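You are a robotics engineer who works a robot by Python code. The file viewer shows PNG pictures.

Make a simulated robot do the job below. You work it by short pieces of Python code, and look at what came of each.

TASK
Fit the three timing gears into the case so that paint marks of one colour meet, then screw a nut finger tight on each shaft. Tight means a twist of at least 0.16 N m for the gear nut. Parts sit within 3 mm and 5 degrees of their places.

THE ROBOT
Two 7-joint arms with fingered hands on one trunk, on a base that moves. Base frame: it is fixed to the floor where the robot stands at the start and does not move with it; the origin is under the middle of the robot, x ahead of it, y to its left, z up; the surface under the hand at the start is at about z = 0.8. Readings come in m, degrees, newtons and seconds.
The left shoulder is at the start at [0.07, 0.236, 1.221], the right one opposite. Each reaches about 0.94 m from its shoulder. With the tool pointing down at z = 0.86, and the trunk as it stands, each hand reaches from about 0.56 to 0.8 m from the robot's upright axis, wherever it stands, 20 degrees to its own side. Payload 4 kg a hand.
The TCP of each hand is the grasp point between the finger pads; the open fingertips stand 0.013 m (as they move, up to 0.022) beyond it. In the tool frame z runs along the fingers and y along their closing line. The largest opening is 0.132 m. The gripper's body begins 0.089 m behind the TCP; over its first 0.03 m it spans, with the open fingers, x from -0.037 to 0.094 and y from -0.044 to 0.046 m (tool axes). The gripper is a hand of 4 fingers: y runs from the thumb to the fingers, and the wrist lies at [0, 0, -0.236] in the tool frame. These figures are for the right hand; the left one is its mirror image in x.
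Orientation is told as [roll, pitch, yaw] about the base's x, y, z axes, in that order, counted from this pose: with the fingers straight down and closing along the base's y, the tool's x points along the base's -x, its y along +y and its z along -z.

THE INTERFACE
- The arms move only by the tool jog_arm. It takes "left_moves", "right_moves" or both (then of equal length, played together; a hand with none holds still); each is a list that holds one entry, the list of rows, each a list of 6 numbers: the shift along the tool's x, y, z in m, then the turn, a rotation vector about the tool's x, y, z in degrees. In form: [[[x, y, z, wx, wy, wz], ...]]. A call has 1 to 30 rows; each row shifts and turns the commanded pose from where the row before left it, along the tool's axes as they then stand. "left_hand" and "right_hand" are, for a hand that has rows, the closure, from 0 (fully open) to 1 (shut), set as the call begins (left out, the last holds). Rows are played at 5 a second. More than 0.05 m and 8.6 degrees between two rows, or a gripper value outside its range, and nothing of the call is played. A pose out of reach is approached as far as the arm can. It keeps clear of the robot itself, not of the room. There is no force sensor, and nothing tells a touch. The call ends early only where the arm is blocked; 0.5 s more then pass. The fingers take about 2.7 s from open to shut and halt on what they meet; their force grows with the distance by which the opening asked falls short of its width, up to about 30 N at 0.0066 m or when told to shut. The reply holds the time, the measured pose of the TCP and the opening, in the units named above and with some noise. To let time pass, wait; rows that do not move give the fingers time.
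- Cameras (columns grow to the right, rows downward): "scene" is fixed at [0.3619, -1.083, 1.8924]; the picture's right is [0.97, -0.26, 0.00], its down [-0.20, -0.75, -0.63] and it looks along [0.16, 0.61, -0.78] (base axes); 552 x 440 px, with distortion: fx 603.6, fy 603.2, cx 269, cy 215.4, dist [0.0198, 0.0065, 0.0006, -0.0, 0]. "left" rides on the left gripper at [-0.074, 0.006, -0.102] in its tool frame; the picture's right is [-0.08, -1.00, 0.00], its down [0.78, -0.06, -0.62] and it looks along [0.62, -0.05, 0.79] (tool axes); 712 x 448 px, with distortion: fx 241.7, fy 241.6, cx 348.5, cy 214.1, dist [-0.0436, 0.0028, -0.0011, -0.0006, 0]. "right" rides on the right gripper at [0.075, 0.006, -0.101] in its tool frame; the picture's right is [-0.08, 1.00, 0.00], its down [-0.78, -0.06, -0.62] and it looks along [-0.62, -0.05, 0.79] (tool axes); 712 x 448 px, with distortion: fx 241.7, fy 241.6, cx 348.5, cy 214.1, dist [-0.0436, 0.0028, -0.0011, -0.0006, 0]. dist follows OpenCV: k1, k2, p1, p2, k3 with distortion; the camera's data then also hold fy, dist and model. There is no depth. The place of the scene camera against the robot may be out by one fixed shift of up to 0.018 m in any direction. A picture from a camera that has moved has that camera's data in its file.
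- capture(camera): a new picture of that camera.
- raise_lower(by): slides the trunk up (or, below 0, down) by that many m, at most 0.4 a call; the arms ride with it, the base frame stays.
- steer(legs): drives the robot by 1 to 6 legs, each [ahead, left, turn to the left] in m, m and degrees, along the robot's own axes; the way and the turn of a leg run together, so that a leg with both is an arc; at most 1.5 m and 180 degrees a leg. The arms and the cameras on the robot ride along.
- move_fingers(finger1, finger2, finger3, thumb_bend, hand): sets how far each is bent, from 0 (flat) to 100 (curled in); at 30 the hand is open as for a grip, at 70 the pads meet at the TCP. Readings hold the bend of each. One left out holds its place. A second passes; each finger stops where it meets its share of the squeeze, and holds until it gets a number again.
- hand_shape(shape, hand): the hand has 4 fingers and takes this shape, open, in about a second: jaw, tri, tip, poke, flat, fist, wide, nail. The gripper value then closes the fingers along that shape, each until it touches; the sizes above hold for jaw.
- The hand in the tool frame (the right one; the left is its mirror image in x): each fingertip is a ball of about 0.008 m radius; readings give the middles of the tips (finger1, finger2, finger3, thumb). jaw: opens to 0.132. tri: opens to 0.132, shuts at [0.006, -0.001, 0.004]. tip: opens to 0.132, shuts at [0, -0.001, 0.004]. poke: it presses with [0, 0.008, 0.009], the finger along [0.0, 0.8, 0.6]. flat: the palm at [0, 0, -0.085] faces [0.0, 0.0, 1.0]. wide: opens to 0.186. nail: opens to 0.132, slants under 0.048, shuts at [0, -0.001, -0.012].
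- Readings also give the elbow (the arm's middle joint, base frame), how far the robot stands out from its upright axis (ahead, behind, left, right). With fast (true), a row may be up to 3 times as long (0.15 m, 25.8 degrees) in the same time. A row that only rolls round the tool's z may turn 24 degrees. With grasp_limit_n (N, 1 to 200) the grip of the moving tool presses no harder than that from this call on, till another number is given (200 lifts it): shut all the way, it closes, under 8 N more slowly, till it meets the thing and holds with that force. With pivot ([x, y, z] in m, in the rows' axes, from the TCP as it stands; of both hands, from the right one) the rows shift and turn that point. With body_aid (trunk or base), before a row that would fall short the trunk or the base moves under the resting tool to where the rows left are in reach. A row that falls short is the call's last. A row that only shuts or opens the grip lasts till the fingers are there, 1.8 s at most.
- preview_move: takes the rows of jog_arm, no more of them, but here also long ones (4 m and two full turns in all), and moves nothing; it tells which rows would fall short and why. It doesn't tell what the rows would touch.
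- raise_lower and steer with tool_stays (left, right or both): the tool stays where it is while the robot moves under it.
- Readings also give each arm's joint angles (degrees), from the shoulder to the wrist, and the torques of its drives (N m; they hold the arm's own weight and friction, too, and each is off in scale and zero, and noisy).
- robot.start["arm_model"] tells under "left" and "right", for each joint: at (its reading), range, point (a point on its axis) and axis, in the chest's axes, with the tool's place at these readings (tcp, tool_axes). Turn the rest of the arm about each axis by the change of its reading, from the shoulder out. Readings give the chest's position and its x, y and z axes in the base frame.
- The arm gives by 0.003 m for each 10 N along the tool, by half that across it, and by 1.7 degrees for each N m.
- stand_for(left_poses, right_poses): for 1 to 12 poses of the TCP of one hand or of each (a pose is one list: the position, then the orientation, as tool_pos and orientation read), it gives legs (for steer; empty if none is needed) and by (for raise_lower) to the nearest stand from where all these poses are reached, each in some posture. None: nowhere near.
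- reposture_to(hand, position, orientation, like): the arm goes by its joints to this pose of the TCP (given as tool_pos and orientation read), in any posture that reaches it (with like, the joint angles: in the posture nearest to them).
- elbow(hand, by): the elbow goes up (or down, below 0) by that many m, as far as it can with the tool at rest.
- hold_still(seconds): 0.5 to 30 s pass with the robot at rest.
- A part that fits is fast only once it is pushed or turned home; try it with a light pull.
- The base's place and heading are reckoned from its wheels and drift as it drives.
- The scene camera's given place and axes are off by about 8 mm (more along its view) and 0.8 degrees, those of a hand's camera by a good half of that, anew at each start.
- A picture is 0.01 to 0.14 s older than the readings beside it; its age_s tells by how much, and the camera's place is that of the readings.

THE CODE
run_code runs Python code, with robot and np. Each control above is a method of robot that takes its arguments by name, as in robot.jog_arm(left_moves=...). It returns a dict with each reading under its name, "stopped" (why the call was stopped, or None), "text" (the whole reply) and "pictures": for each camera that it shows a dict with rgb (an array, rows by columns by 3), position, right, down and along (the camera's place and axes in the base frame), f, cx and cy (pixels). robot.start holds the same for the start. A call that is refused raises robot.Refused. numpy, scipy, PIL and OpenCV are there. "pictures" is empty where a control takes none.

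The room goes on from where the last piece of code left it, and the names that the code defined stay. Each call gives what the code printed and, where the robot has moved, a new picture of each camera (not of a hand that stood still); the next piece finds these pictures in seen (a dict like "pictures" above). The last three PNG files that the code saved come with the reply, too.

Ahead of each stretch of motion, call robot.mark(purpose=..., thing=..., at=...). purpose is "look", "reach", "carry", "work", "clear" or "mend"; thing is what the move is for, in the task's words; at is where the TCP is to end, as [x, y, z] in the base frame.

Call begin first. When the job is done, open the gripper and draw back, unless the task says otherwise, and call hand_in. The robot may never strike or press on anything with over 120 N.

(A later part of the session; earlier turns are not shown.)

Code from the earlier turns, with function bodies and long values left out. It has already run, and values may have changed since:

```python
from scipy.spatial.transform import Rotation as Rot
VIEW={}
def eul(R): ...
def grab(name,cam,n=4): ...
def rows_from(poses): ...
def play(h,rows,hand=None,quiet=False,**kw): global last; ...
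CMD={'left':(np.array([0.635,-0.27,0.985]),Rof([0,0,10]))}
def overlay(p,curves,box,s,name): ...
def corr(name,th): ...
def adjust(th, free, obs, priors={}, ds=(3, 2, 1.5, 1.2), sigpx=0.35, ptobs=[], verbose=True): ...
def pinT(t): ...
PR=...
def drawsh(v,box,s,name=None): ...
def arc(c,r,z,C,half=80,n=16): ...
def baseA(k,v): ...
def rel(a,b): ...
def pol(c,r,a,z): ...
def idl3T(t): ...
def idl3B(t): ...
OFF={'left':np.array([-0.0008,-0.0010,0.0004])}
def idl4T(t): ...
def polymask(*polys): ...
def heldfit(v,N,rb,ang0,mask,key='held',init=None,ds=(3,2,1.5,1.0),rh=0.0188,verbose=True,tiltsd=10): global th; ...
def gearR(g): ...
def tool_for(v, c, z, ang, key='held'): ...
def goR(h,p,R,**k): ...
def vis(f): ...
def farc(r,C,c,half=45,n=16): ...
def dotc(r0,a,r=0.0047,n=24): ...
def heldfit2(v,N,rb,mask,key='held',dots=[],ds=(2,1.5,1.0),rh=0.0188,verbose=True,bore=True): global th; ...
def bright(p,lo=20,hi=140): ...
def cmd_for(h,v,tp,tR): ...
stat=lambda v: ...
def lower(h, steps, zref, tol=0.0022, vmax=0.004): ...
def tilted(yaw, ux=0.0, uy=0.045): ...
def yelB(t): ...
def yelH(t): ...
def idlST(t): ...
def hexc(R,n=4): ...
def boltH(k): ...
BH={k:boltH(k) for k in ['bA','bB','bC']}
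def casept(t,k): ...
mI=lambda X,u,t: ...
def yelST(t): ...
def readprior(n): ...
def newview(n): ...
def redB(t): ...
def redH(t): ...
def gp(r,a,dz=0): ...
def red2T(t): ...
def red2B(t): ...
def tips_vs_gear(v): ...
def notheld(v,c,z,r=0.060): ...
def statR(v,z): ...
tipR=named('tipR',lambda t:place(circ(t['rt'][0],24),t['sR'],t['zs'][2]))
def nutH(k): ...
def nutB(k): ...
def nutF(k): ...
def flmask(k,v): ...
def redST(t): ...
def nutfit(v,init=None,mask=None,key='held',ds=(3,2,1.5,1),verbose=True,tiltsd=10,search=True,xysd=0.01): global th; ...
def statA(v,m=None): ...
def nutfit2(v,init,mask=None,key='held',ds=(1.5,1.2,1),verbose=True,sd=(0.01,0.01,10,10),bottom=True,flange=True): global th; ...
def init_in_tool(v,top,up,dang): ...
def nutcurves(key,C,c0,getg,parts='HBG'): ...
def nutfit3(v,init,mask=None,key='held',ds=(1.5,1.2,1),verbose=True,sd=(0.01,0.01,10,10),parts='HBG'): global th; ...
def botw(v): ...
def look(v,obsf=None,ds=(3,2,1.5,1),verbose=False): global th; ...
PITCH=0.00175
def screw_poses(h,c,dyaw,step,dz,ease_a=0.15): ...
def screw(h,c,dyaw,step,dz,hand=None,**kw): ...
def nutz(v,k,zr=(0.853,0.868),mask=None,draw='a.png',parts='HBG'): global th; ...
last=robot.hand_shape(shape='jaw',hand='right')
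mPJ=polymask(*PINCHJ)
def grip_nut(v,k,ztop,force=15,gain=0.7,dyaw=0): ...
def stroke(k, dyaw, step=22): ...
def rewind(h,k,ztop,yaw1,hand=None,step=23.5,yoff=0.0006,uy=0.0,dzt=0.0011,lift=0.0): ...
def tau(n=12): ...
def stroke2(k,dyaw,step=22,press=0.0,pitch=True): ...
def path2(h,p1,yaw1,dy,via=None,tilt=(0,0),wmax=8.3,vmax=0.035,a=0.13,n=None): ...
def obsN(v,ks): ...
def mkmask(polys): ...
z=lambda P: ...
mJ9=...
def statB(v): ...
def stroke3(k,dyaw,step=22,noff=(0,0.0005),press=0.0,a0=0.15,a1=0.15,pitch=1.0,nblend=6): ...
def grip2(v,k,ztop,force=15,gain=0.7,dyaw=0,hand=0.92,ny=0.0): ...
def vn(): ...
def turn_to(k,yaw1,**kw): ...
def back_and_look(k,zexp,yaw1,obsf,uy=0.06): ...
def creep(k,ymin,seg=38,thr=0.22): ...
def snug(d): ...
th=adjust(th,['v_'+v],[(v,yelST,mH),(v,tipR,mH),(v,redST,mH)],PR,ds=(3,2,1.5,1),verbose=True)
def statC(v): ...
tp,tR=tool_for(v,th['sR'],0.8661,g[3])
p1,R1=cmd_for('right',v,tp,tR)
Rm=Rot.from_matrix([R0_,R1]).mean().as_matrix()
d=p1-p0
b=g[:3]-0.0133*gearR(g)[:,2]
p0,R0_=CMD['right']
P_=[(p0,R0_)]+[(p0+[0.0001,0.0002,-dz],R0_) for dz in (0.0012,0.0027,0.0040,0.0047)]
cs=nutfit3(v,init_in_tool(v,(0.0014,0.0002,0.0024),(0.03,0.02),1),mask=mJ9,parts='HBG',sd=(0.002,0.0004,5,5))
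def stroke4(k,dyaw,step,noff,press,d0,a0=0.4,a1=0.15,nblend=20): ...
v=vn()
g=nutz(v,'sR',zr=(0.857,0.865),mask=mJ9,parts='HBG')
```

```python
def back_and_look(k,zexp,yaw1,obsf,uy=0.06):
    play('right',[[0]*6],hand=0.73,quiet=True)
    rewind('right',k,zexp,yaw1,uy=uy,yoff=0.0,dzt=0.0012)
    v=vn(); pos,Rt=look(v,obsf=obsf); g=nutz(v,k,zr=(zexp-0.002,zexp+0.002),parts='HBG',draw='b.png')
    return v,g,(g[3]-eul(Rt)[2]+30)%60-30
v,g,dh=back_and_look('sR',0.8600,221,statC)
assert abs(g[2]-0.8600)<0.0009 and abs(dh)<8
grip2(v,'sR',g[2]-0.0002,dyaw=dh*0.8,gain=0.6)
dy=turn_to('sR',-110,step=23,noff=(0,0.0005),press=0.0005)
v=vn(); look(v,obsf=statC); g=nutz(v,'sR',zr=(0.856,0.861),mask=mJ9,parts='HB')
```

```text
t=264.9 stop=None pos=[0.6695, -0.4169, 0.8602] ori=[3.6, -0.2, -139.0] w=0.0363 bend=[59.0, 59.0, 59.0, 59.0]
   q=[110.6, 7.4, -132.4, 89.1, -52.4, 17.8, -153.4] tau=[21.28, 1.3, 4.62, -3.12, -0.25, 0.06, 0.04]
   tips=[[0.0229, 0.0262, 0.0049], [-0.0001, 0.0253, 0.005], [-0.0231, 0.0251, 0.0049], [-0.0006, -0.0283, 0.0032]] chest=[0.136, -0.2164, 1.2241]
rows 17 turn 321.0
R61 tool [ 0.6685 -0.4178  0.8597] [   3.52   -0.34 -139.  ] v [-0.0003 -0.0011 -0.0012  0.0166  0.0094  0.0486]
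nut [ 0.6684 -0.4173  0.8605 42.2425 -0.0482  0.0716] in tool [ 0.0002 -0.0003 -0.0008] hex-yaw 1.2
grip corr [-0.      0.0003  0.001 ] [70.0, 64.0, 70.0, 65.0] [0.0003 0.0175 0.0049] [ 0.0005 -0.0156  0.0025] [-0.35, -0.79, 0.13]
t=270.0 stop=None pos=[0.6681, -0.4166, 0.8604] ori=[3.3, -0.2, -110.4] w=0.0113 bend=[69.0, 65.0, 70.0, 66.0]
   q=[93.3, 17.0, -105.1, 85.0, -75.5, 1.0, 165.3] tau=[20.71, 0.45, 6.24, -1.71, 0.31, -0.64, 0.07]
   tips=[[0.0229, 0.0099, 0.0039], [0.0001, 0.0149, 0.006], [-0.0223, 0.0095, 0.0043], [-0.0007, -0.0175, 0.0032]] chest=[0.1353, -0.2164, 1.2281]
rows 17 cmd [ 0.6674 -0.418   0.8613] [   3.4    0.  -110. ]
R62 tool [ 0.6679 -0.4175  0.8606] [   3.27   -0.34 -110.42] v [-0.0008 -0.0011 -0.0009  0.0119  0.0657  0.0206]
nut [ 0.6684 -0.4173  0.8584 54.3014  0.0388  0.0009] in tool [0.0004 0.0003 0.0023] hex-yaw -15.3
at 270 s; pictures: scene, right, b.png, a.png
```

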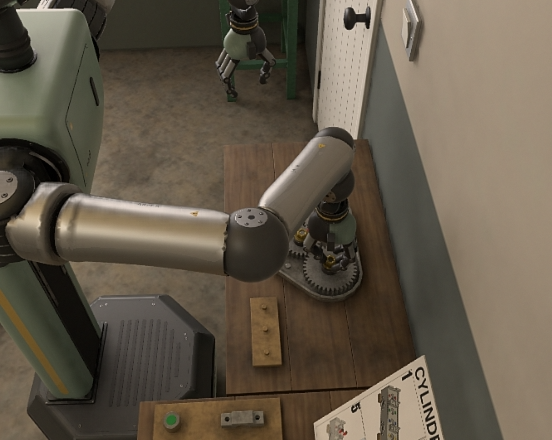

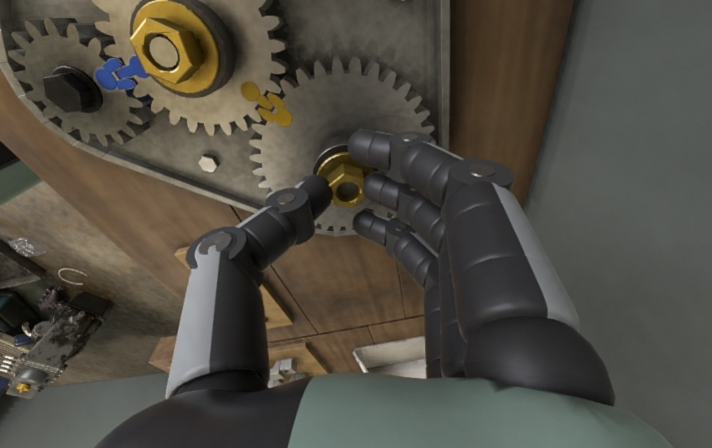

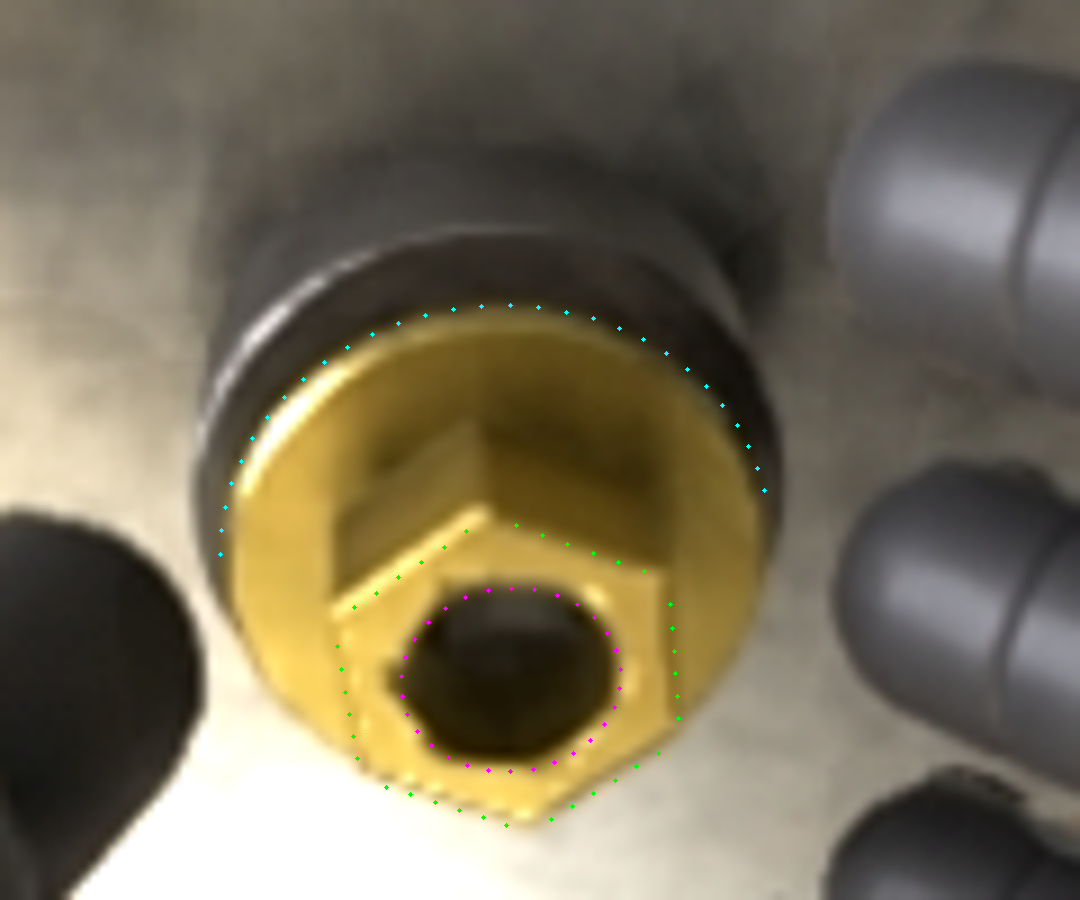

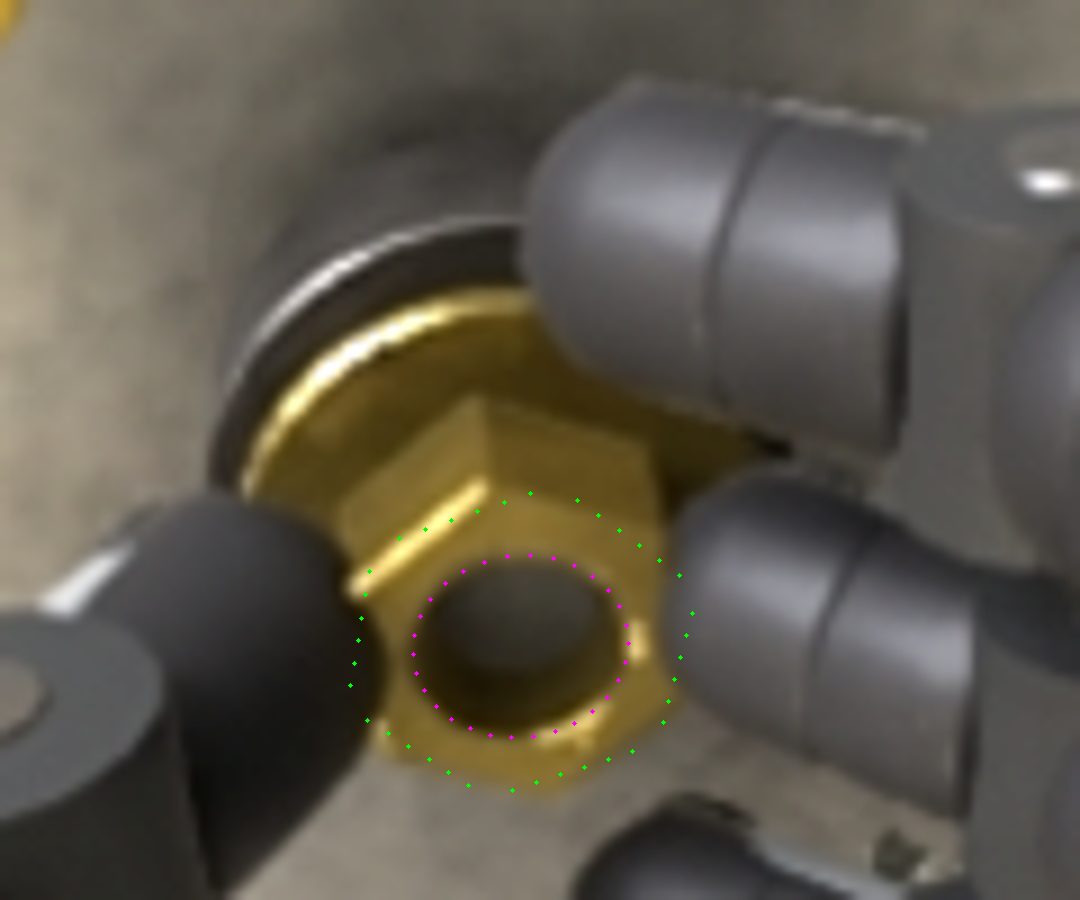

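```python
v,g,dh=back_and_look('sR',0.8587,197,statC)
assert abs(g[2]-0.8587)<0.0009 and abs(dh)<8
grip2(v,'sR',g[2]-0.0003,dyaw=dh*0.8,gain=0.6)
dy=turn_to('sR',-111,step=23,noff=(0,0.0005),press=0.0007)
```

```text
t=275.3 stop=None pos=[0.671, -0.4162, 0.86] ori=[3.8, -0.1, -162.9] w=0.0356 bend=[59.0, 59.0, 59.0, 59.0]
   q=[107.9, 7.7, -128.6, 86.4, -57.8, 17.2, -132.5] tau=[21.34, 1.5, 4.68, -3.1, -0.13, -0.16, 0.01]
   tips=[[0.0226, 0.0255, 0.005], [0.0007, 0.0254, 0.0066], [-0.0231, 0.0248, 0.0048], [-0.0003, -0.0281, 0.0034]] chest=[0.1372, -0.216, 1.224]
rows 16 turn 307.0
R63 tool [ 0.6697 -0.4167  0.8601] [   3.81   -0.22 -162.88] v [-0.0003 -0.0004 -0.0015  0.0008 -0.0261 -0.0211]
nut [ 0.6685 -0.4173  0.8588 14.1841 -0.0895  0.0784] in tool [-0.0014  0.0001  0.0013] hex-yaw -2.9
grip corr [-0.0007 -0.0004 -0.0003] [71.0, 65.0, 71.0, 65.0] [0.     0.0175 0.0054] [-0.0003 -0.0149  0.002 ] [-0.63, -0.42, 0.1]
t=280.3 stop=None pos=[0.6685, -0.4172, 0.8591] ori=[3.2, -0.4, -111.1] w=0.0117 bend=[71.0, 65.0, 71.0, 66.0]
   q=[94.2, 16.6, -106.3, 85.1, -74.8, 2.0, 166.5] tau=[21.23, 0.3, 6.15, -1.73, 0.48, -0.84, 0.05]
   tips=[[0.023, 0.0069, 0.003], [-0.0001, 0.0159, 0.0067], [-0.0239, 0.0072, 0.0036], [0.0005, -0.0166, 0.0032]] chest=[0.1345, -0.2164, 1.2251]
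rows 16 cmd [ 0.6674 -0.418   0.8586] [   3.4    0.  -111. ]
at 280 s; pictures: scene, b.png
```

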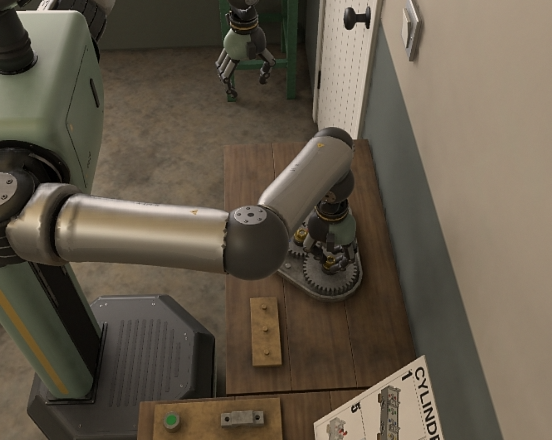

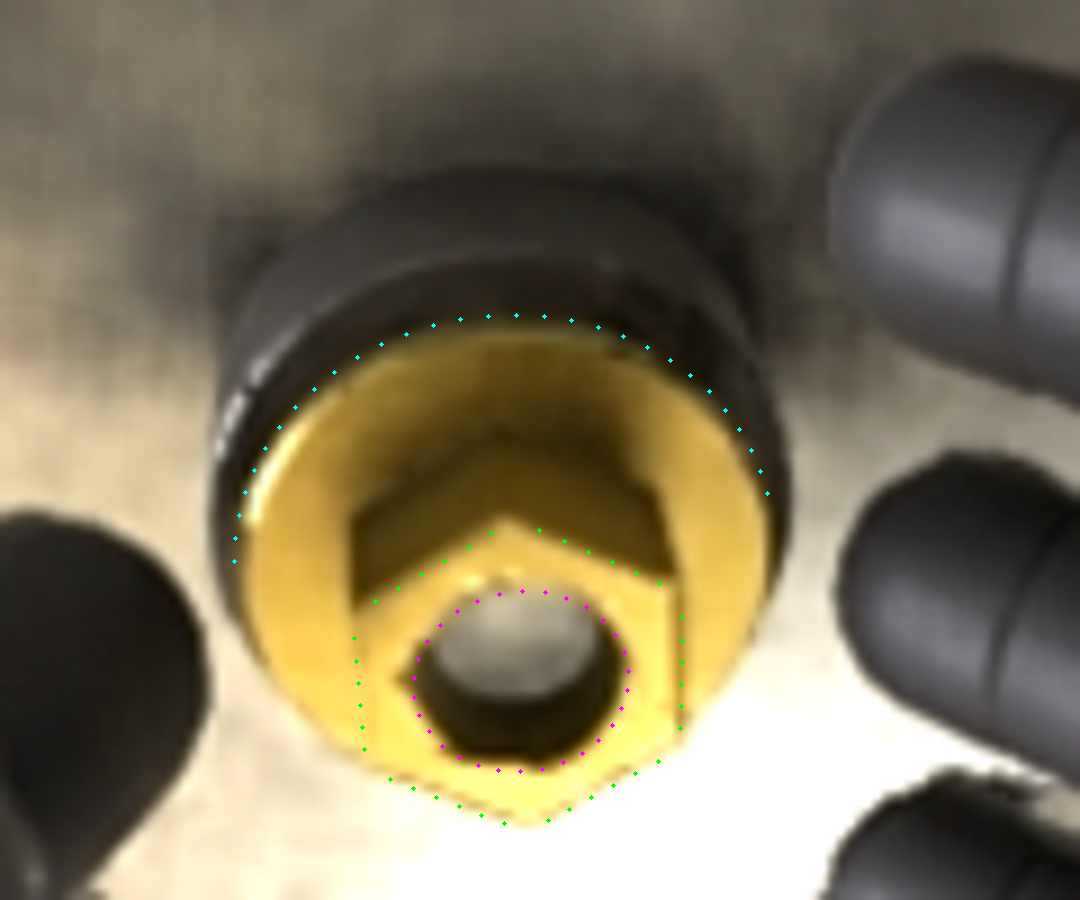

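```python
v,g,dh=back_and_look('sR',0.8573,196,statC)
assert abs(g[2]-0.8573)<0.0009 and abs(dh)<8
grip2(v,'sR',g[2]-0.0003,dyaw=dh*0.8,gain=0.6)
dy=turn_to('sR',-111,step=23,noff=(0,0.0005),press=0.0007)
```

```text
t=285.7 stop=None pos=[0.6695, -0.416, 0.8594] ori=[3.5, -0.1, -163.8] w=0.0359 bend=[59.0, 59.0, 59.0, 59.0]
   q=[107.4, 8.2, -128.0, 86.5, -58.3, 16.8, -131.9] tau=[21.18, 1.81, 4.74, -2.98, -0.24, -0.04, 0.0]
   tips=[[0.0226, 0.0259, 0.0056], [0.0008, 0.0261, 0.0052], [-0.0223, 0.0264, 0.0049], [-0.0002, -0.0278, 0.0039]] chest=[0.1357, -0.2161, 1.2237]
rows 16 turn 307.0
R64 tool [ 0.6688 -0.417   0.8588] [   3.55   -0.14 -163.8 ] v [-0.0008 -0.0004 -0.0006 -0.0533  0.0272 -0.0187]
nut [ 0.6685 -0.4173  0.8572 15.3659 -0.1202  0.1034] in tool [-0.0004 -0.      0.0016] hex-yaw -0.8
grip corr [-0.0002 -0.0002 -0.0005] [70.0, 64.0, 71.0, 66.0] [0.     0.0181 0.0056] [-0.0008 -0.0151  0.0016] [-0.8, -0.63, 0.04]
t=290.5 stop=None pos=[0.6683, -0.4167, 0.8574] ori=[3.1, -0.3, -111.2] w=0.0123 bend=[70.0, 65.0, 70.0, 66.0]
   q=[94.0, 16.9, -105.2, 85.3, -75.9, 1.7, 166.4] tau=[21.14, -0.59, 7.04, -1.69, 0.67, -0.59, 0.05]
   tips=[[0.0231, 0.0094, 0.0021], [0.0002, 0.0168, 0.0061], [-0.0233, 0.0093, 0.003], [0.0003, -0.0162, 0.0023]] chest=[0.1357, -0.2172, 1.2196]
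rows 16 cmd [ 0.6674 -0.418   0.857 ] [   3.4    0.  -111. ]
at 290 s; pictures: scene, b.png
```

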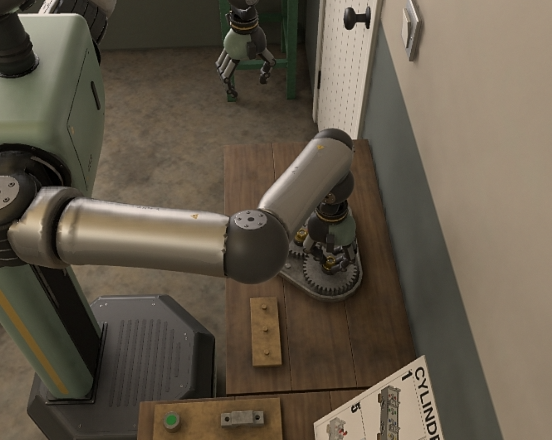

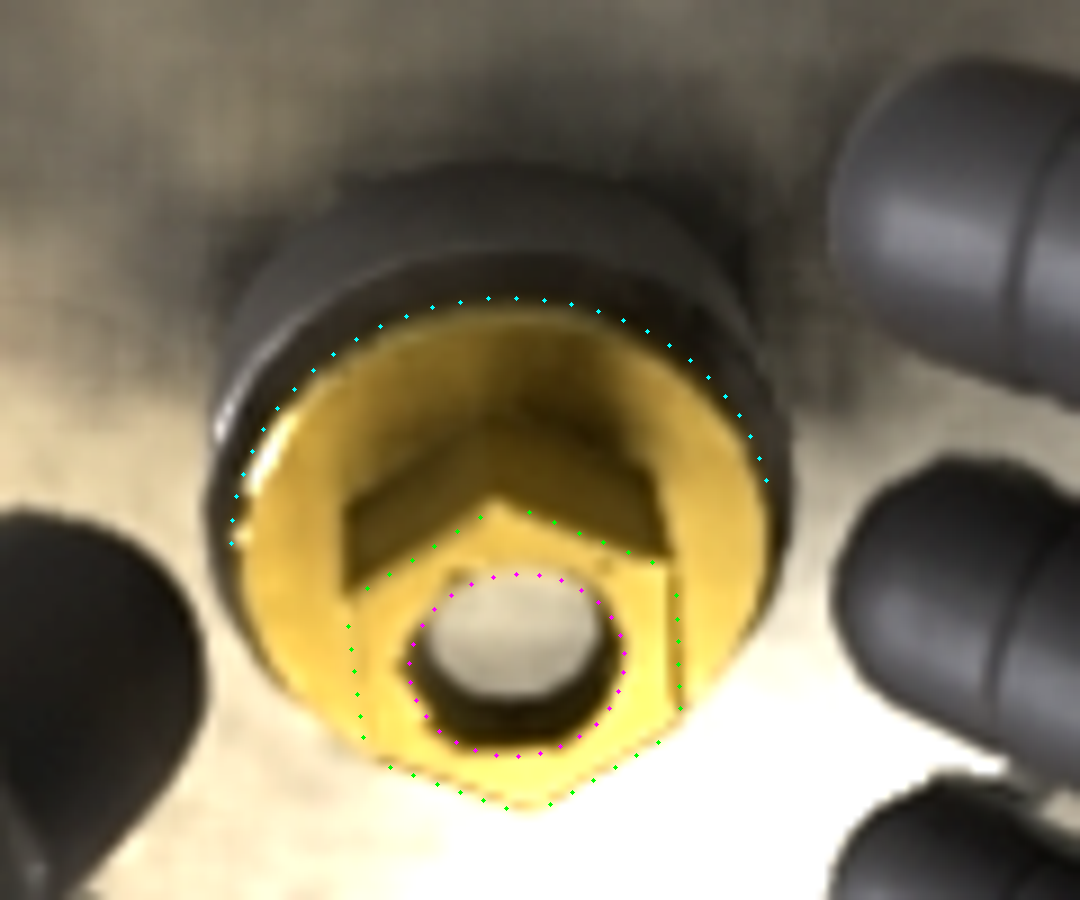

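```python
v,g,dh=back_and_look('sR',0.8557,196,statC,uy=0.07)
assert abs(g[2]-0.8557)<0.0009 and abs(dh)<8
grip2(v,'sR',g[2]-0.0002,force=25,dyaw=dh*0.8,gain=0.6,hand=0.96)
stroke3('sR',-195,step=22,noff=(0,0.001),press=0.0012)
if last['right_joint torques'][6]<0.22: print(creep('sR',-112))
v=vn(); look(v,obsf=statC); g=nutz(v,'sR',zr=(0.852,0.857),mask=mPJ,parts='HB')
```

```text
t=295.7 stop=None pos=[0.6703, -0.4179, 0.8567] ori=[4.3, -0.2, -164.1] w=0.0368 bend=[60.0, 59.0, 60.0, 59.0]
   q=[108.0, 7.7, -128.2, 86.6, -58.7, 17.0, -131.2] tau=[21.83, 1.39, 4.65, -3.17, -0.15, 0.03, 0.02]
   tips=[[0.0236, 0.0246, 0.0047], [0.0001, 0.0262, 0.0053], [-0.0236, 0.0254, 0.0043], [-0.0002, -0.0283, 0.0033]] chest=[0.1368, -0.2174, 1.2191]
rows 16 turn 307.0
R65 tool [ 0.6685 -0.4168  0.8565] [   4.28   -0.32 -164.08] v [-0.0013 -0.0002 -0.001  -0.0085  0.0226  0.0765]
nut [ 0.6685 -0.4172  0.8558 17.3938 -0.0622  0.0234] in tool [-0.0001  0.0004  0.0008] hex-yaw 1.5
grip corr [ 0.     -0.0003  0.0001] [73.0, 64.0, 73.0, 66.0] [0.0001 0.0176 0.0053] [-0.0005 -0.0125  0.0007] [-0.88, -1.08, 0.06]
t=299.4 stop=None pos=[0.6674, -0.4203, 0.8573] ori=[3.8, 0.0, 2.1] w=0.0102 bend=[75.0, 64.0, 74.0, 67.0]
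   q=[96.9, 18.2, -110.4, 83.8, -69.5, 10.8, 50.8] tau=[20.59, -2.3, 6.95, -1.0, 0.93, 0.55, 0.12]
   tips=[[0.0235, -0.0011, -0.0002], [0.001, 0.0177, 0.0068], [-0.0228, 0.0002, -0.0005], [-0.0008, -0.0131, 0.0023]] chest=[0.1347, -0.2169, 1.2191]
rows 10 cmd [ 0.6679 -0.4192  0.8561] [4.  0.  2.2]
t=300.4 stop=None pos=[0.6666, -0.4204, 0.8563] ori=[3.6, 0.2, -35.6] w=0.0103 bend=[74.0, 64.0, 74.0, 67.0]
   q=[96.0, 19.5, -108.1, 86.5, -70.6, 6.7, 89.8] tau=[21.54, 0.26, 6.98, -2.51, 1.09, -1.37, 0.15]
   tips=[[0.023, 0.0002, 0.0005], [0.001, 0.0177, 0.0068], [-0.0228, 0.0002, -0.0005], [-0.0008, -0.0131, 0.0023]] chest=[0.136, -0.2168, 1.217]
rows 3 cmd [ 0.6673 -0.419   0.8559] [  4.    0.  -35.8]
t=301.4 stop=None pos=[0.6652, -0.4174, 0.8566] ori=[3.8, 0.1, -73.1] w=0.0107 bend=[74.0, 64.0, 74.0, 66.0]
   q=[95.6, 19.1, -107.8, 87.9, -71.1, 3.4, 129.1] tau=[21.91, -1.01, 6.71, -2.39, 1.06, -1.3, 0.33]
   tips=[[0.023, 0.0002, 0.0005], [0.001, 0.0177, 0.0068], [-0.0228, 0.0002, -0.0005], [-0.0008, -0.0131, 0.0023]] chest=[0.1345, -0.217, 1.2196]
rows 3 cmd [ 0.6669 -0.4185  0.8557] [  4.    0.  -73.8]
True
R66 tool [ 0.6654 -0.4193  0.8563] [  3.74  -0.02 -73.11] v [-0.0013 -0.0014 -0.0002 -0.1225  0.0856  0.095 ]
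nut [ 0.6684 -0.4173  0.8546 44.2652 -0.0196 -0.0034] in tool [0.001  0.0033 0.002 ] hex-yaw -2.6
at 301 s; pictures: scene, right, b.png, a.png
```

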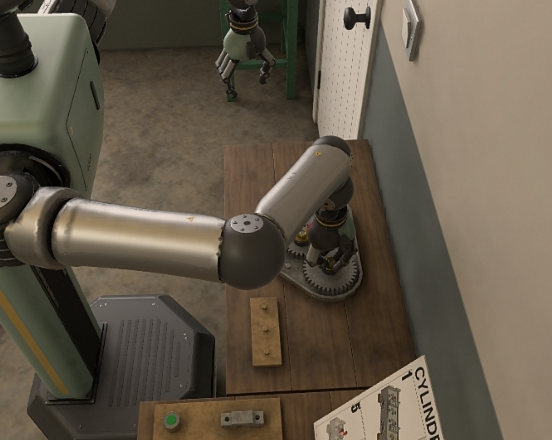

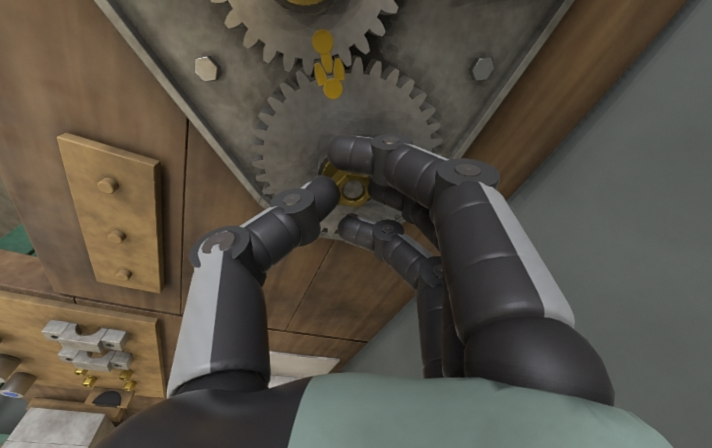

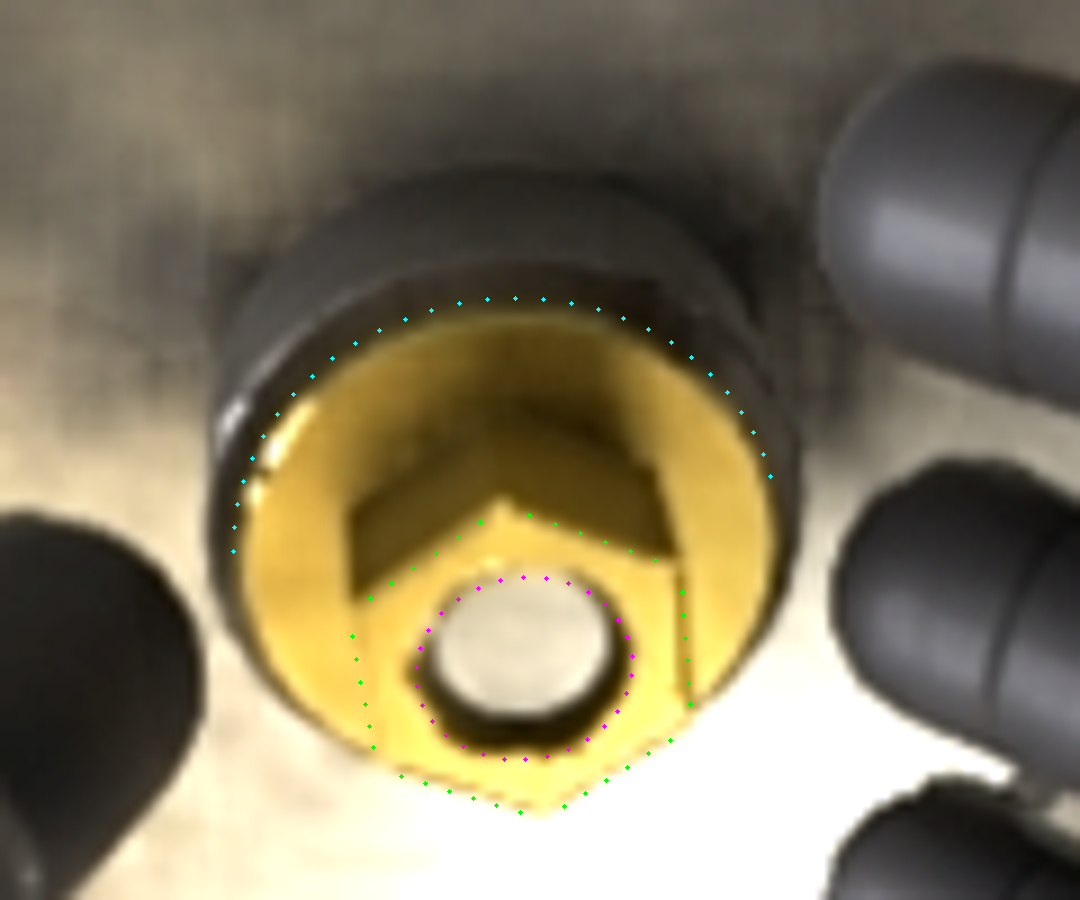

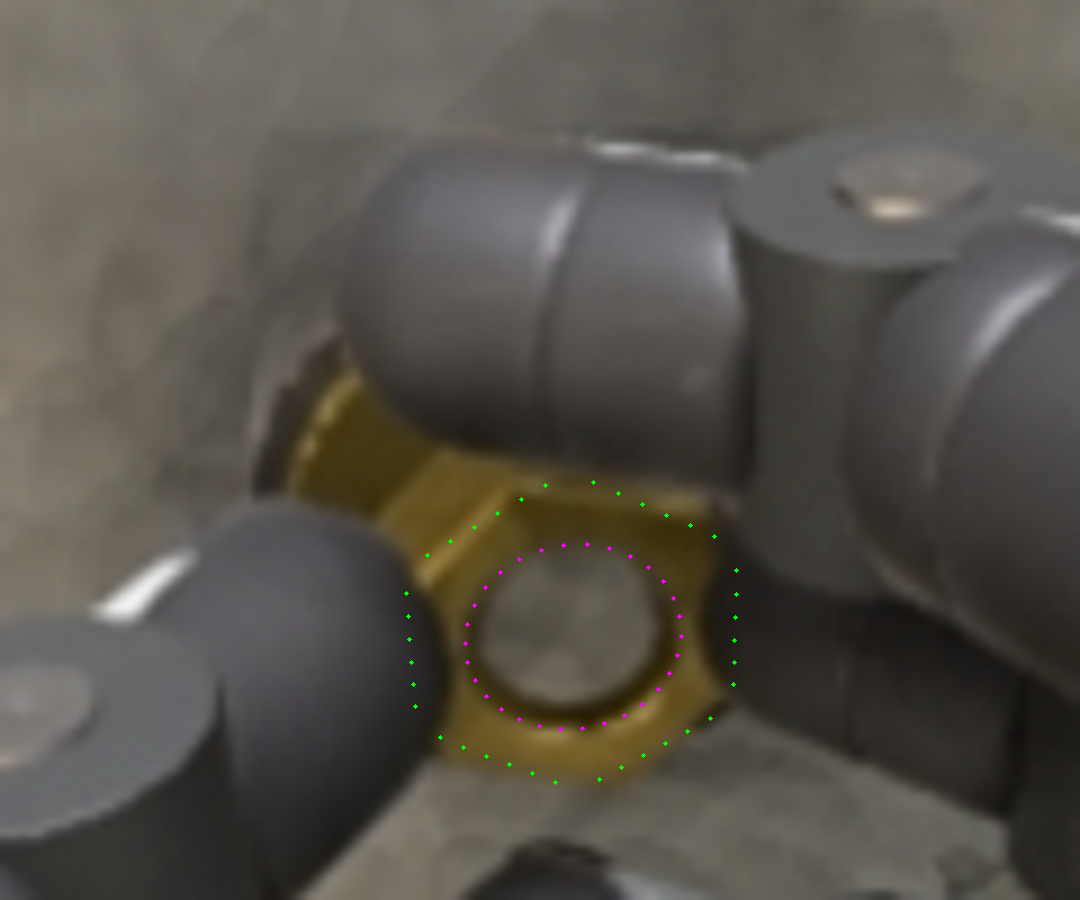

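```python
snug(7)
v=vn(); look(v,obsf=statC); g=nutz(v,'sR',zr=(0.852,0.857),mask=mPJ,parts='HB')
```

```text
t=302.5 stop=None pos=[0.6651, -0.4172, 0.8568] ori=[3.8, -0.1, -80.1] w=0.0098 bend=[74.0, 64.0, 74.0, 67.0]
   q=[94.9, 19.0, -106.7, 88.0, -72.4, 2.2, 136.1] tau=[21.17, 0.17, 6.43, -2.25, 0.71, -0.91, 0.36]
   tips=[[0.0233, -0.0001, 0.0017], [0.001, 0.0177, 0.0068], [-0.0228, 0.0015, -0.0002], [-0.0001, -0.0152, 0.0034]] chest=[0.1351, -0.2157, 1.2191]
cmd yaw -80.82
R67 tool [ 0.6652 -0.419   0.8566] [  3.75  -0.21 -80.16] v [-0.0013 -0.0011 -0.0002 -0.0922  0.0901  0.0787]
nut [ 0.6684 -0.4173  0.8547 50.2833  0.0065  0.0139] in tool [0.0011 0.0034 0.0021] hex-yaw 10.4
at 302 s; pictures: scene, right, a.png
```

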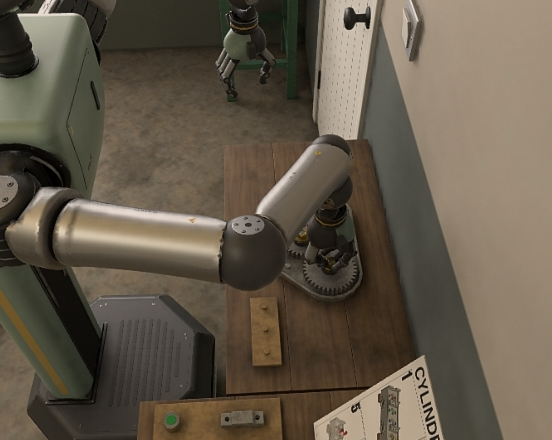

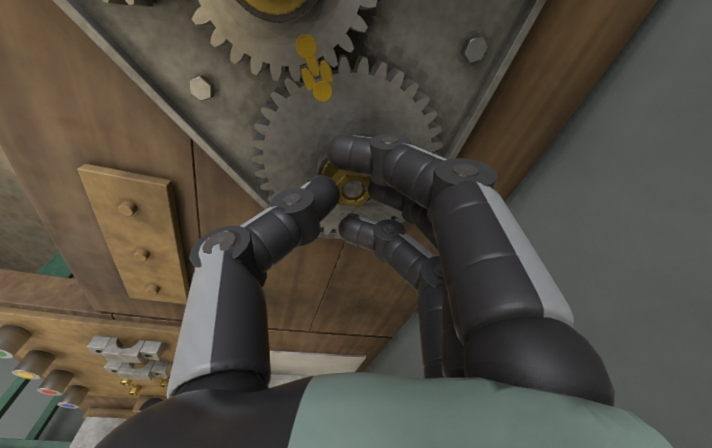

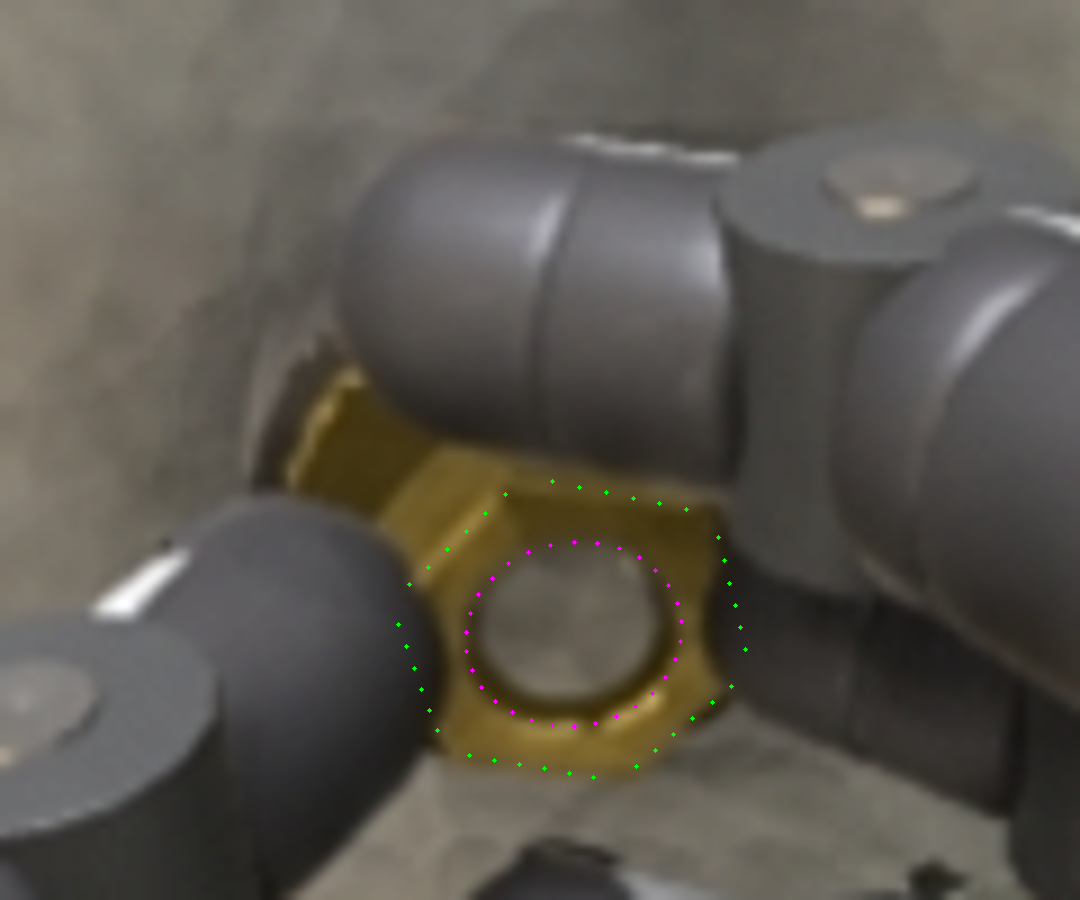

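```python
snug(9)
v=vn(); look(v,obsf=statC); g=nutz(v,'sR',zr=(0.852,0.857),mask=mPJ,parts='HB')
```

```text
t=303.6 stop=None pos=[0.6666, -0.4199, 0.8566] ori=[3.7, -0.1, -89.5] w=0.0098 bend=[74.0, 64.0, 73.0, 67.0]
   q=[97.2, 17.9, -110.0, 88.0, -70.4, 4.3, 146.6] tau=[19.99, -1.07, 6.66, -2.05, 1.26, -0.84, 0.24]
   tips=[[0.0231, 0.0014, 0.0011], [0.001, 0.0177, 0.0068], [-0.0234, 0.0027, 0.0005], [-0.0001, -0.0152, 0.0034]] chest=[0.1345, -0.217, 1.2198]
cmd yaw -89.82
R68 tool [ 0.6658 -0.4203  0.8561] [  3.64  -0.24 -89.44] v [-0.0012 -0.001   0.0003 -0.0298  0.0424  0.0525]
nut [ 0.6684 -0.4173  0.8537 41.456  -0.012  -0.0022] in tool [0.0029 0.0025 0.0025] hex-yaw 10.9
at 304 s; pictures: scene, right, a.png
```

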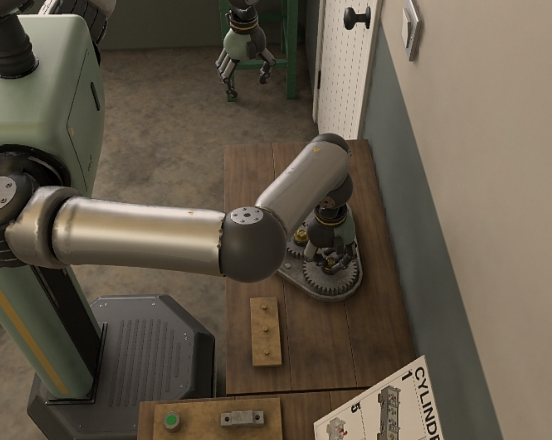

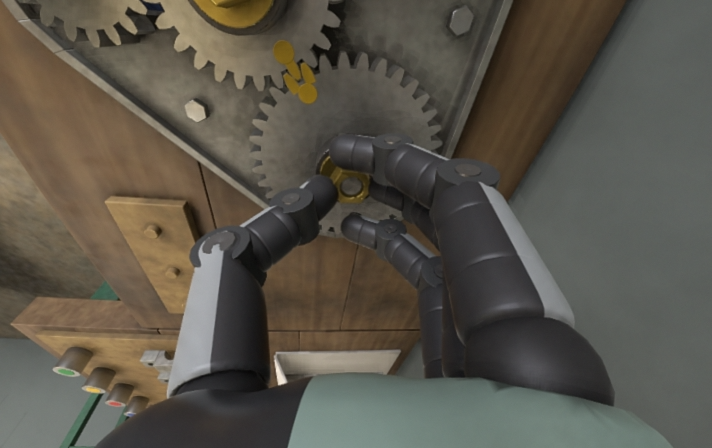

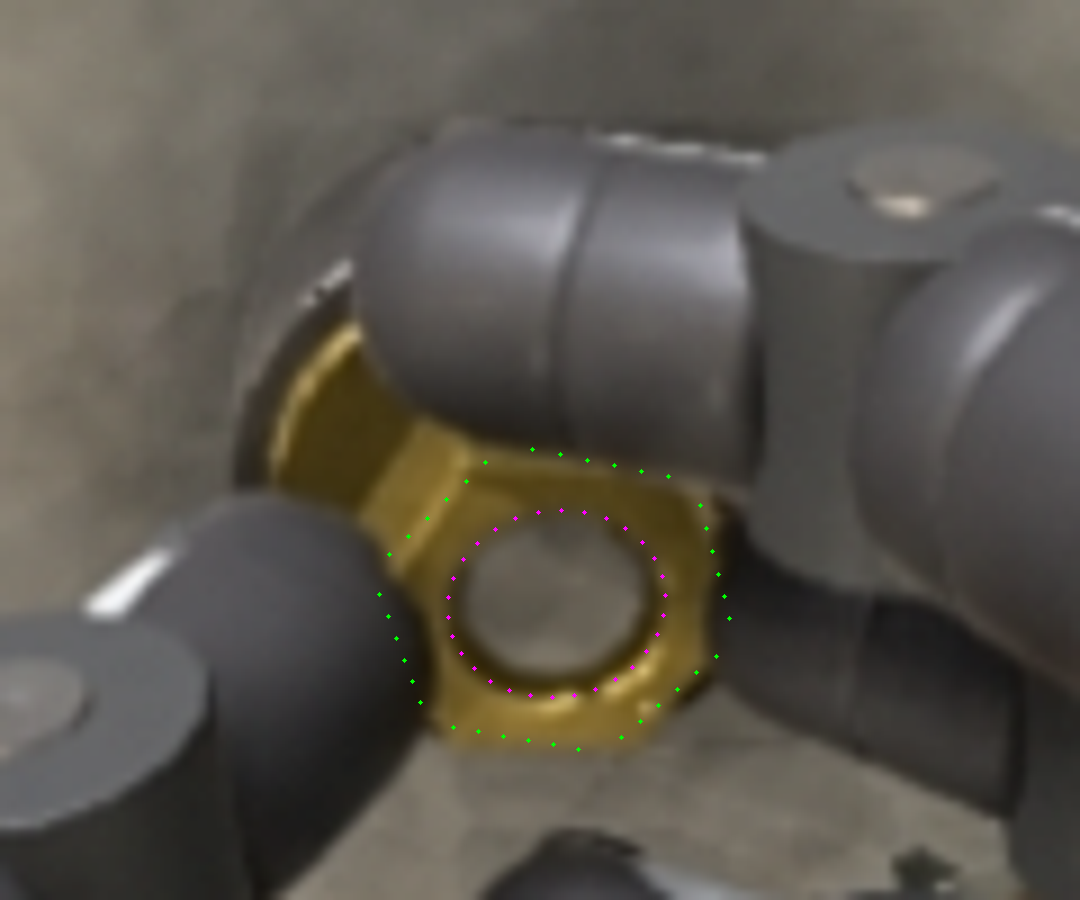

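```python
tgt=np.array([0.575,-0.36,0.99])
p0=CMD['right'][0]
P_=path2('right',tgt,-15,75,via=[np.r_[p0[:2],0.96]],tilt=(0,0),a=0.35,vmax=0.025)
rows=rows_from(P_); print(len(rows)); print(np.array([np.r_[p,eul(R)[2]] for p,R in P_]).round(3)[:6])
t=robot.preview_move(right_moves=[rows])['text']; print(t)
if t.startswith('every row is in reach') and len(rows)<=30:
    robot.mark(purpose='clear',thing='gear nut',at=[0.575,-0.36,0.99])
    play('right',[[0]*6],hand=0.73)
    play('right',rows,hand=0.0); CMD['right']=P_[-1]
    v=vn(); grab(v,'right',n=8); newview(v)
    from PIL import Image
    im=np.clip(VIEW[v]['rgb'],0,255).astype(np.uint8); Image.fromarray(im[80:340,190:520]).resize((1320,1040),Image.BICUBIC).save('a.png')
```

```text
13
[[  0.667  -0.418   0.856 -89.822]
 [  0.667  -0.418   0.86  -88.007]
 [  0.667  -0.418   0.87  -84.457]
 [  0.665  -0.417   0.884 -79.171]
 [  0.661  -0.415   0.902 -72.15 ]
 [  0.656  -0.411   0.92  -64.255]]
every row is in reach
right fingertips at the last pose, as now bent (base frame): [[0.554, -0.352, 0.988], [0.581, -0.342, 0.983], [0.599, -0.363, 0.988], [0.573, -0.373, 0.986]]
t=305.2 stop=None pos=[0.6681, -0.4161, 0.8545] ori=[3.9, 0.0, -89.8] w=0.037 bend=[60.0, 59.0, 60.0, 58.0]
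   q=[97.1, 17.7, -110.0, 87.9, -70.2, 4.0, 147.1] tau=[21.91, 0.63, 6.15, -1.46, -0.03, -0.05, 0.0]
   tips=[[0.0233, 0.0244, 0.0045], [-0.0009, 0.0258, 0.0051], [-0.0234, 0.0252, 0.0053], [0.0002, -0.0281, 0.0023]] chest=[0.1355, -0.216, 1.2189]
t=308.2 stop=None pos=[0.575, -0.3587, 0.9887] ori=[-0.1, 0.2, -14.9] w=0.1322 bend=[30.0, 30.0, 30.0, 26.0]
   q=[118.2, 16.2, -109.3, 108.8, -71.0, 22.1, 93.4] tau=[17.8, 2.5, 5.92, -3.05, -0.08, 0.07, 0.07]
   tips=[[0.0225, 0.0742, 0.0057], [-0.0004, 0.0741, 0.0055], [-0.0224, 0.0739, 0.0044], [-0.0004, -0.0765, 0.0038]] chest=[0.1361, -0.2168, 1.2204]
at 308 s; pictures: scene, right, a.png
```

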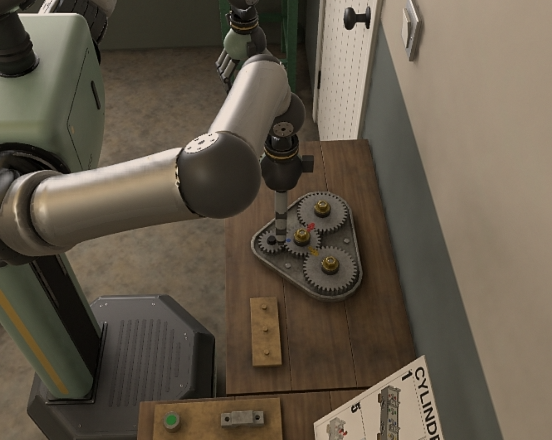

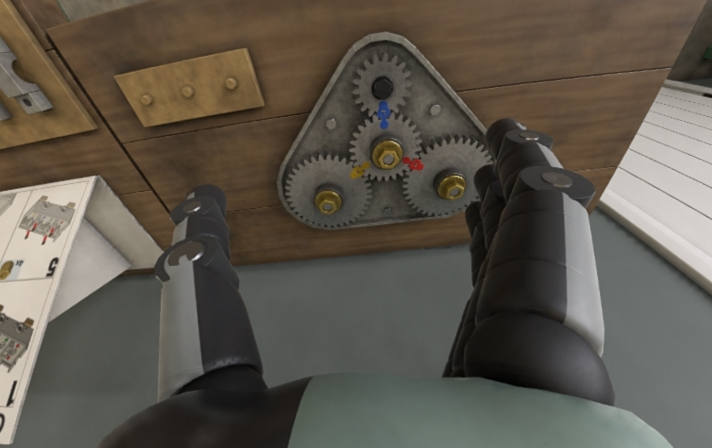

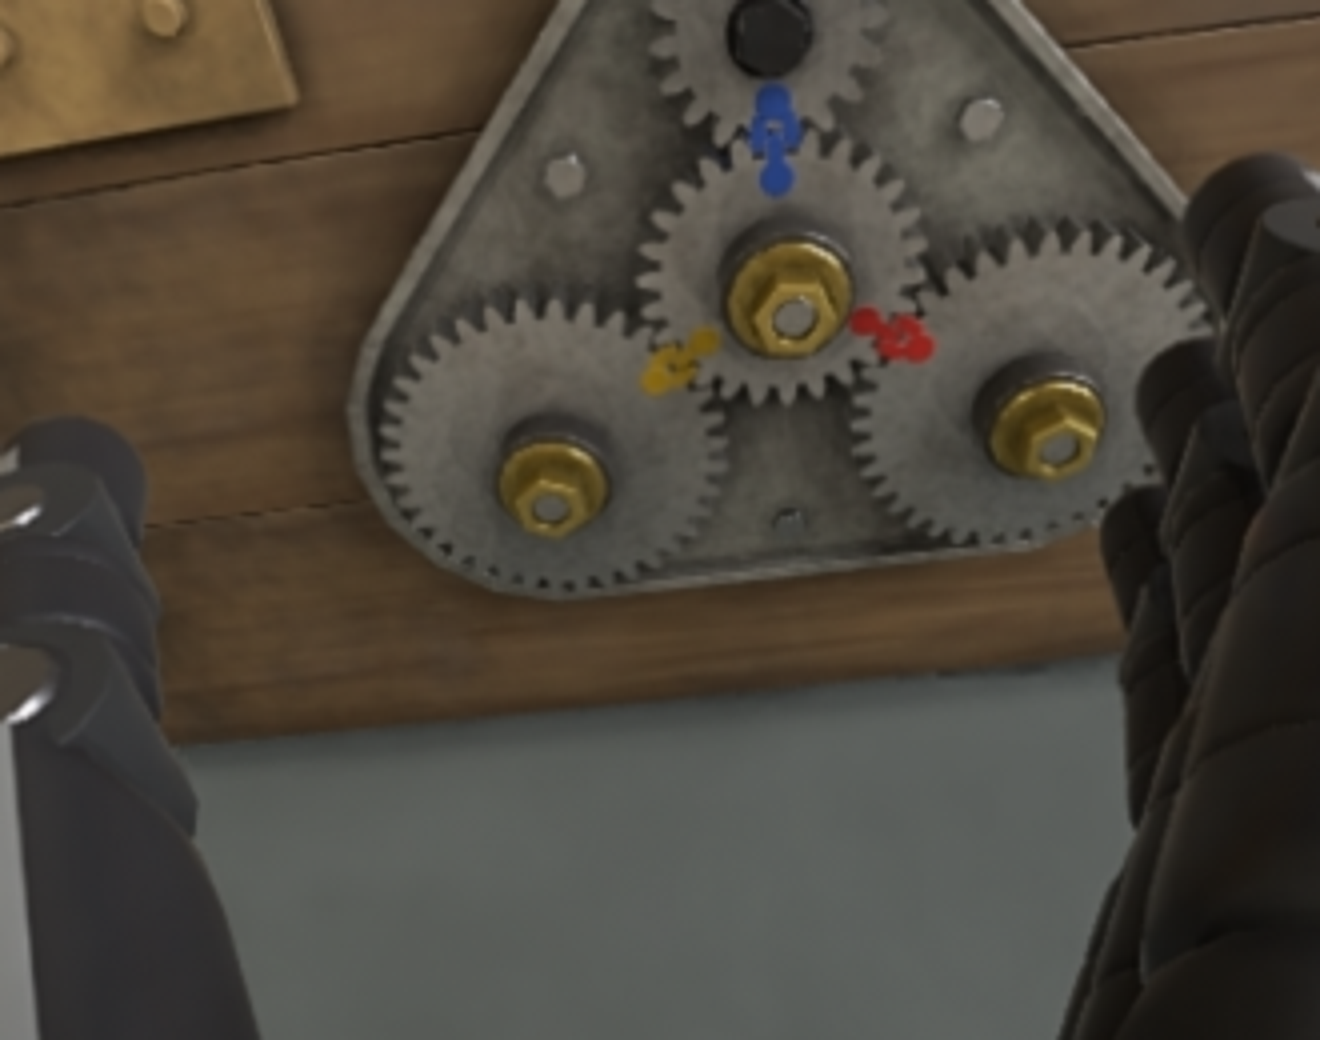

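```python
mall=lambda X,u,t:(u[:,0]>240)&(u[:,0]<470)&(u[:,1]<260)
ob=[(v,f,mall) for f in (idlST,yelST,redST,pinT,BH['bA'],BH['bB'],BH['bC'])]
th=adjust(th,['v_'+v],ob,PR,ds=(3,2,1.5,1),verbose=True)
for k in ('sL','sI','sR'): g=nutz(v,k,zr=(0.851,0.859),mask=mall,parts='HBG',draw=None)
overlay(bright(corr(v,th),0,170),[f(th)[0] for _,f,_ in ob],(270,30,510,240),5,'a.png')
s0=robot.start['pictures']['scene']['rgb']; s1=robot.capture(camera='scene')['pictures']['scene']['rgb']
Image.fromarray(np.hstack([s0,s1]).astype(np.uint8)).resize((1656,660),Image.BICUBIC).save('b.png')
```

```text
R69:idlST:256/0.19 R69:yelST:352/0.22 R69:redST:237/0.15 R69:pinT:176/0.17 R69:bA:24/0.18 R69:bB:24/0.13 R69:bC:16/0.21
v_R69 [ 0.0003 -0.0016 -0.0001 -0.0166 -0.0293  0.0121] +- [0.0002 0.0002 0.0002 0.0436 0.0459 0.0254]
nut [ 0.6994 -0.2672  0.8553 44.0547  0.0729  0.0482] in tool [-0.0962  0.1205  0.1334] hex-yaw -1.1
nut [ 0.632  -0.3317  0.8548  9.6889  0.0731 -0.0848] in tool [-0.0476  0.0409  0.1343] hex-yaw 24.5
nut [ 0.6685 -0.4173  0.8547 53.3342 -0.0027 -0.0215] in tool [-0.1048 -0.0325  0.1346] hex-yaw 8.2
at 308 s; pictures: a.png, b.png
```

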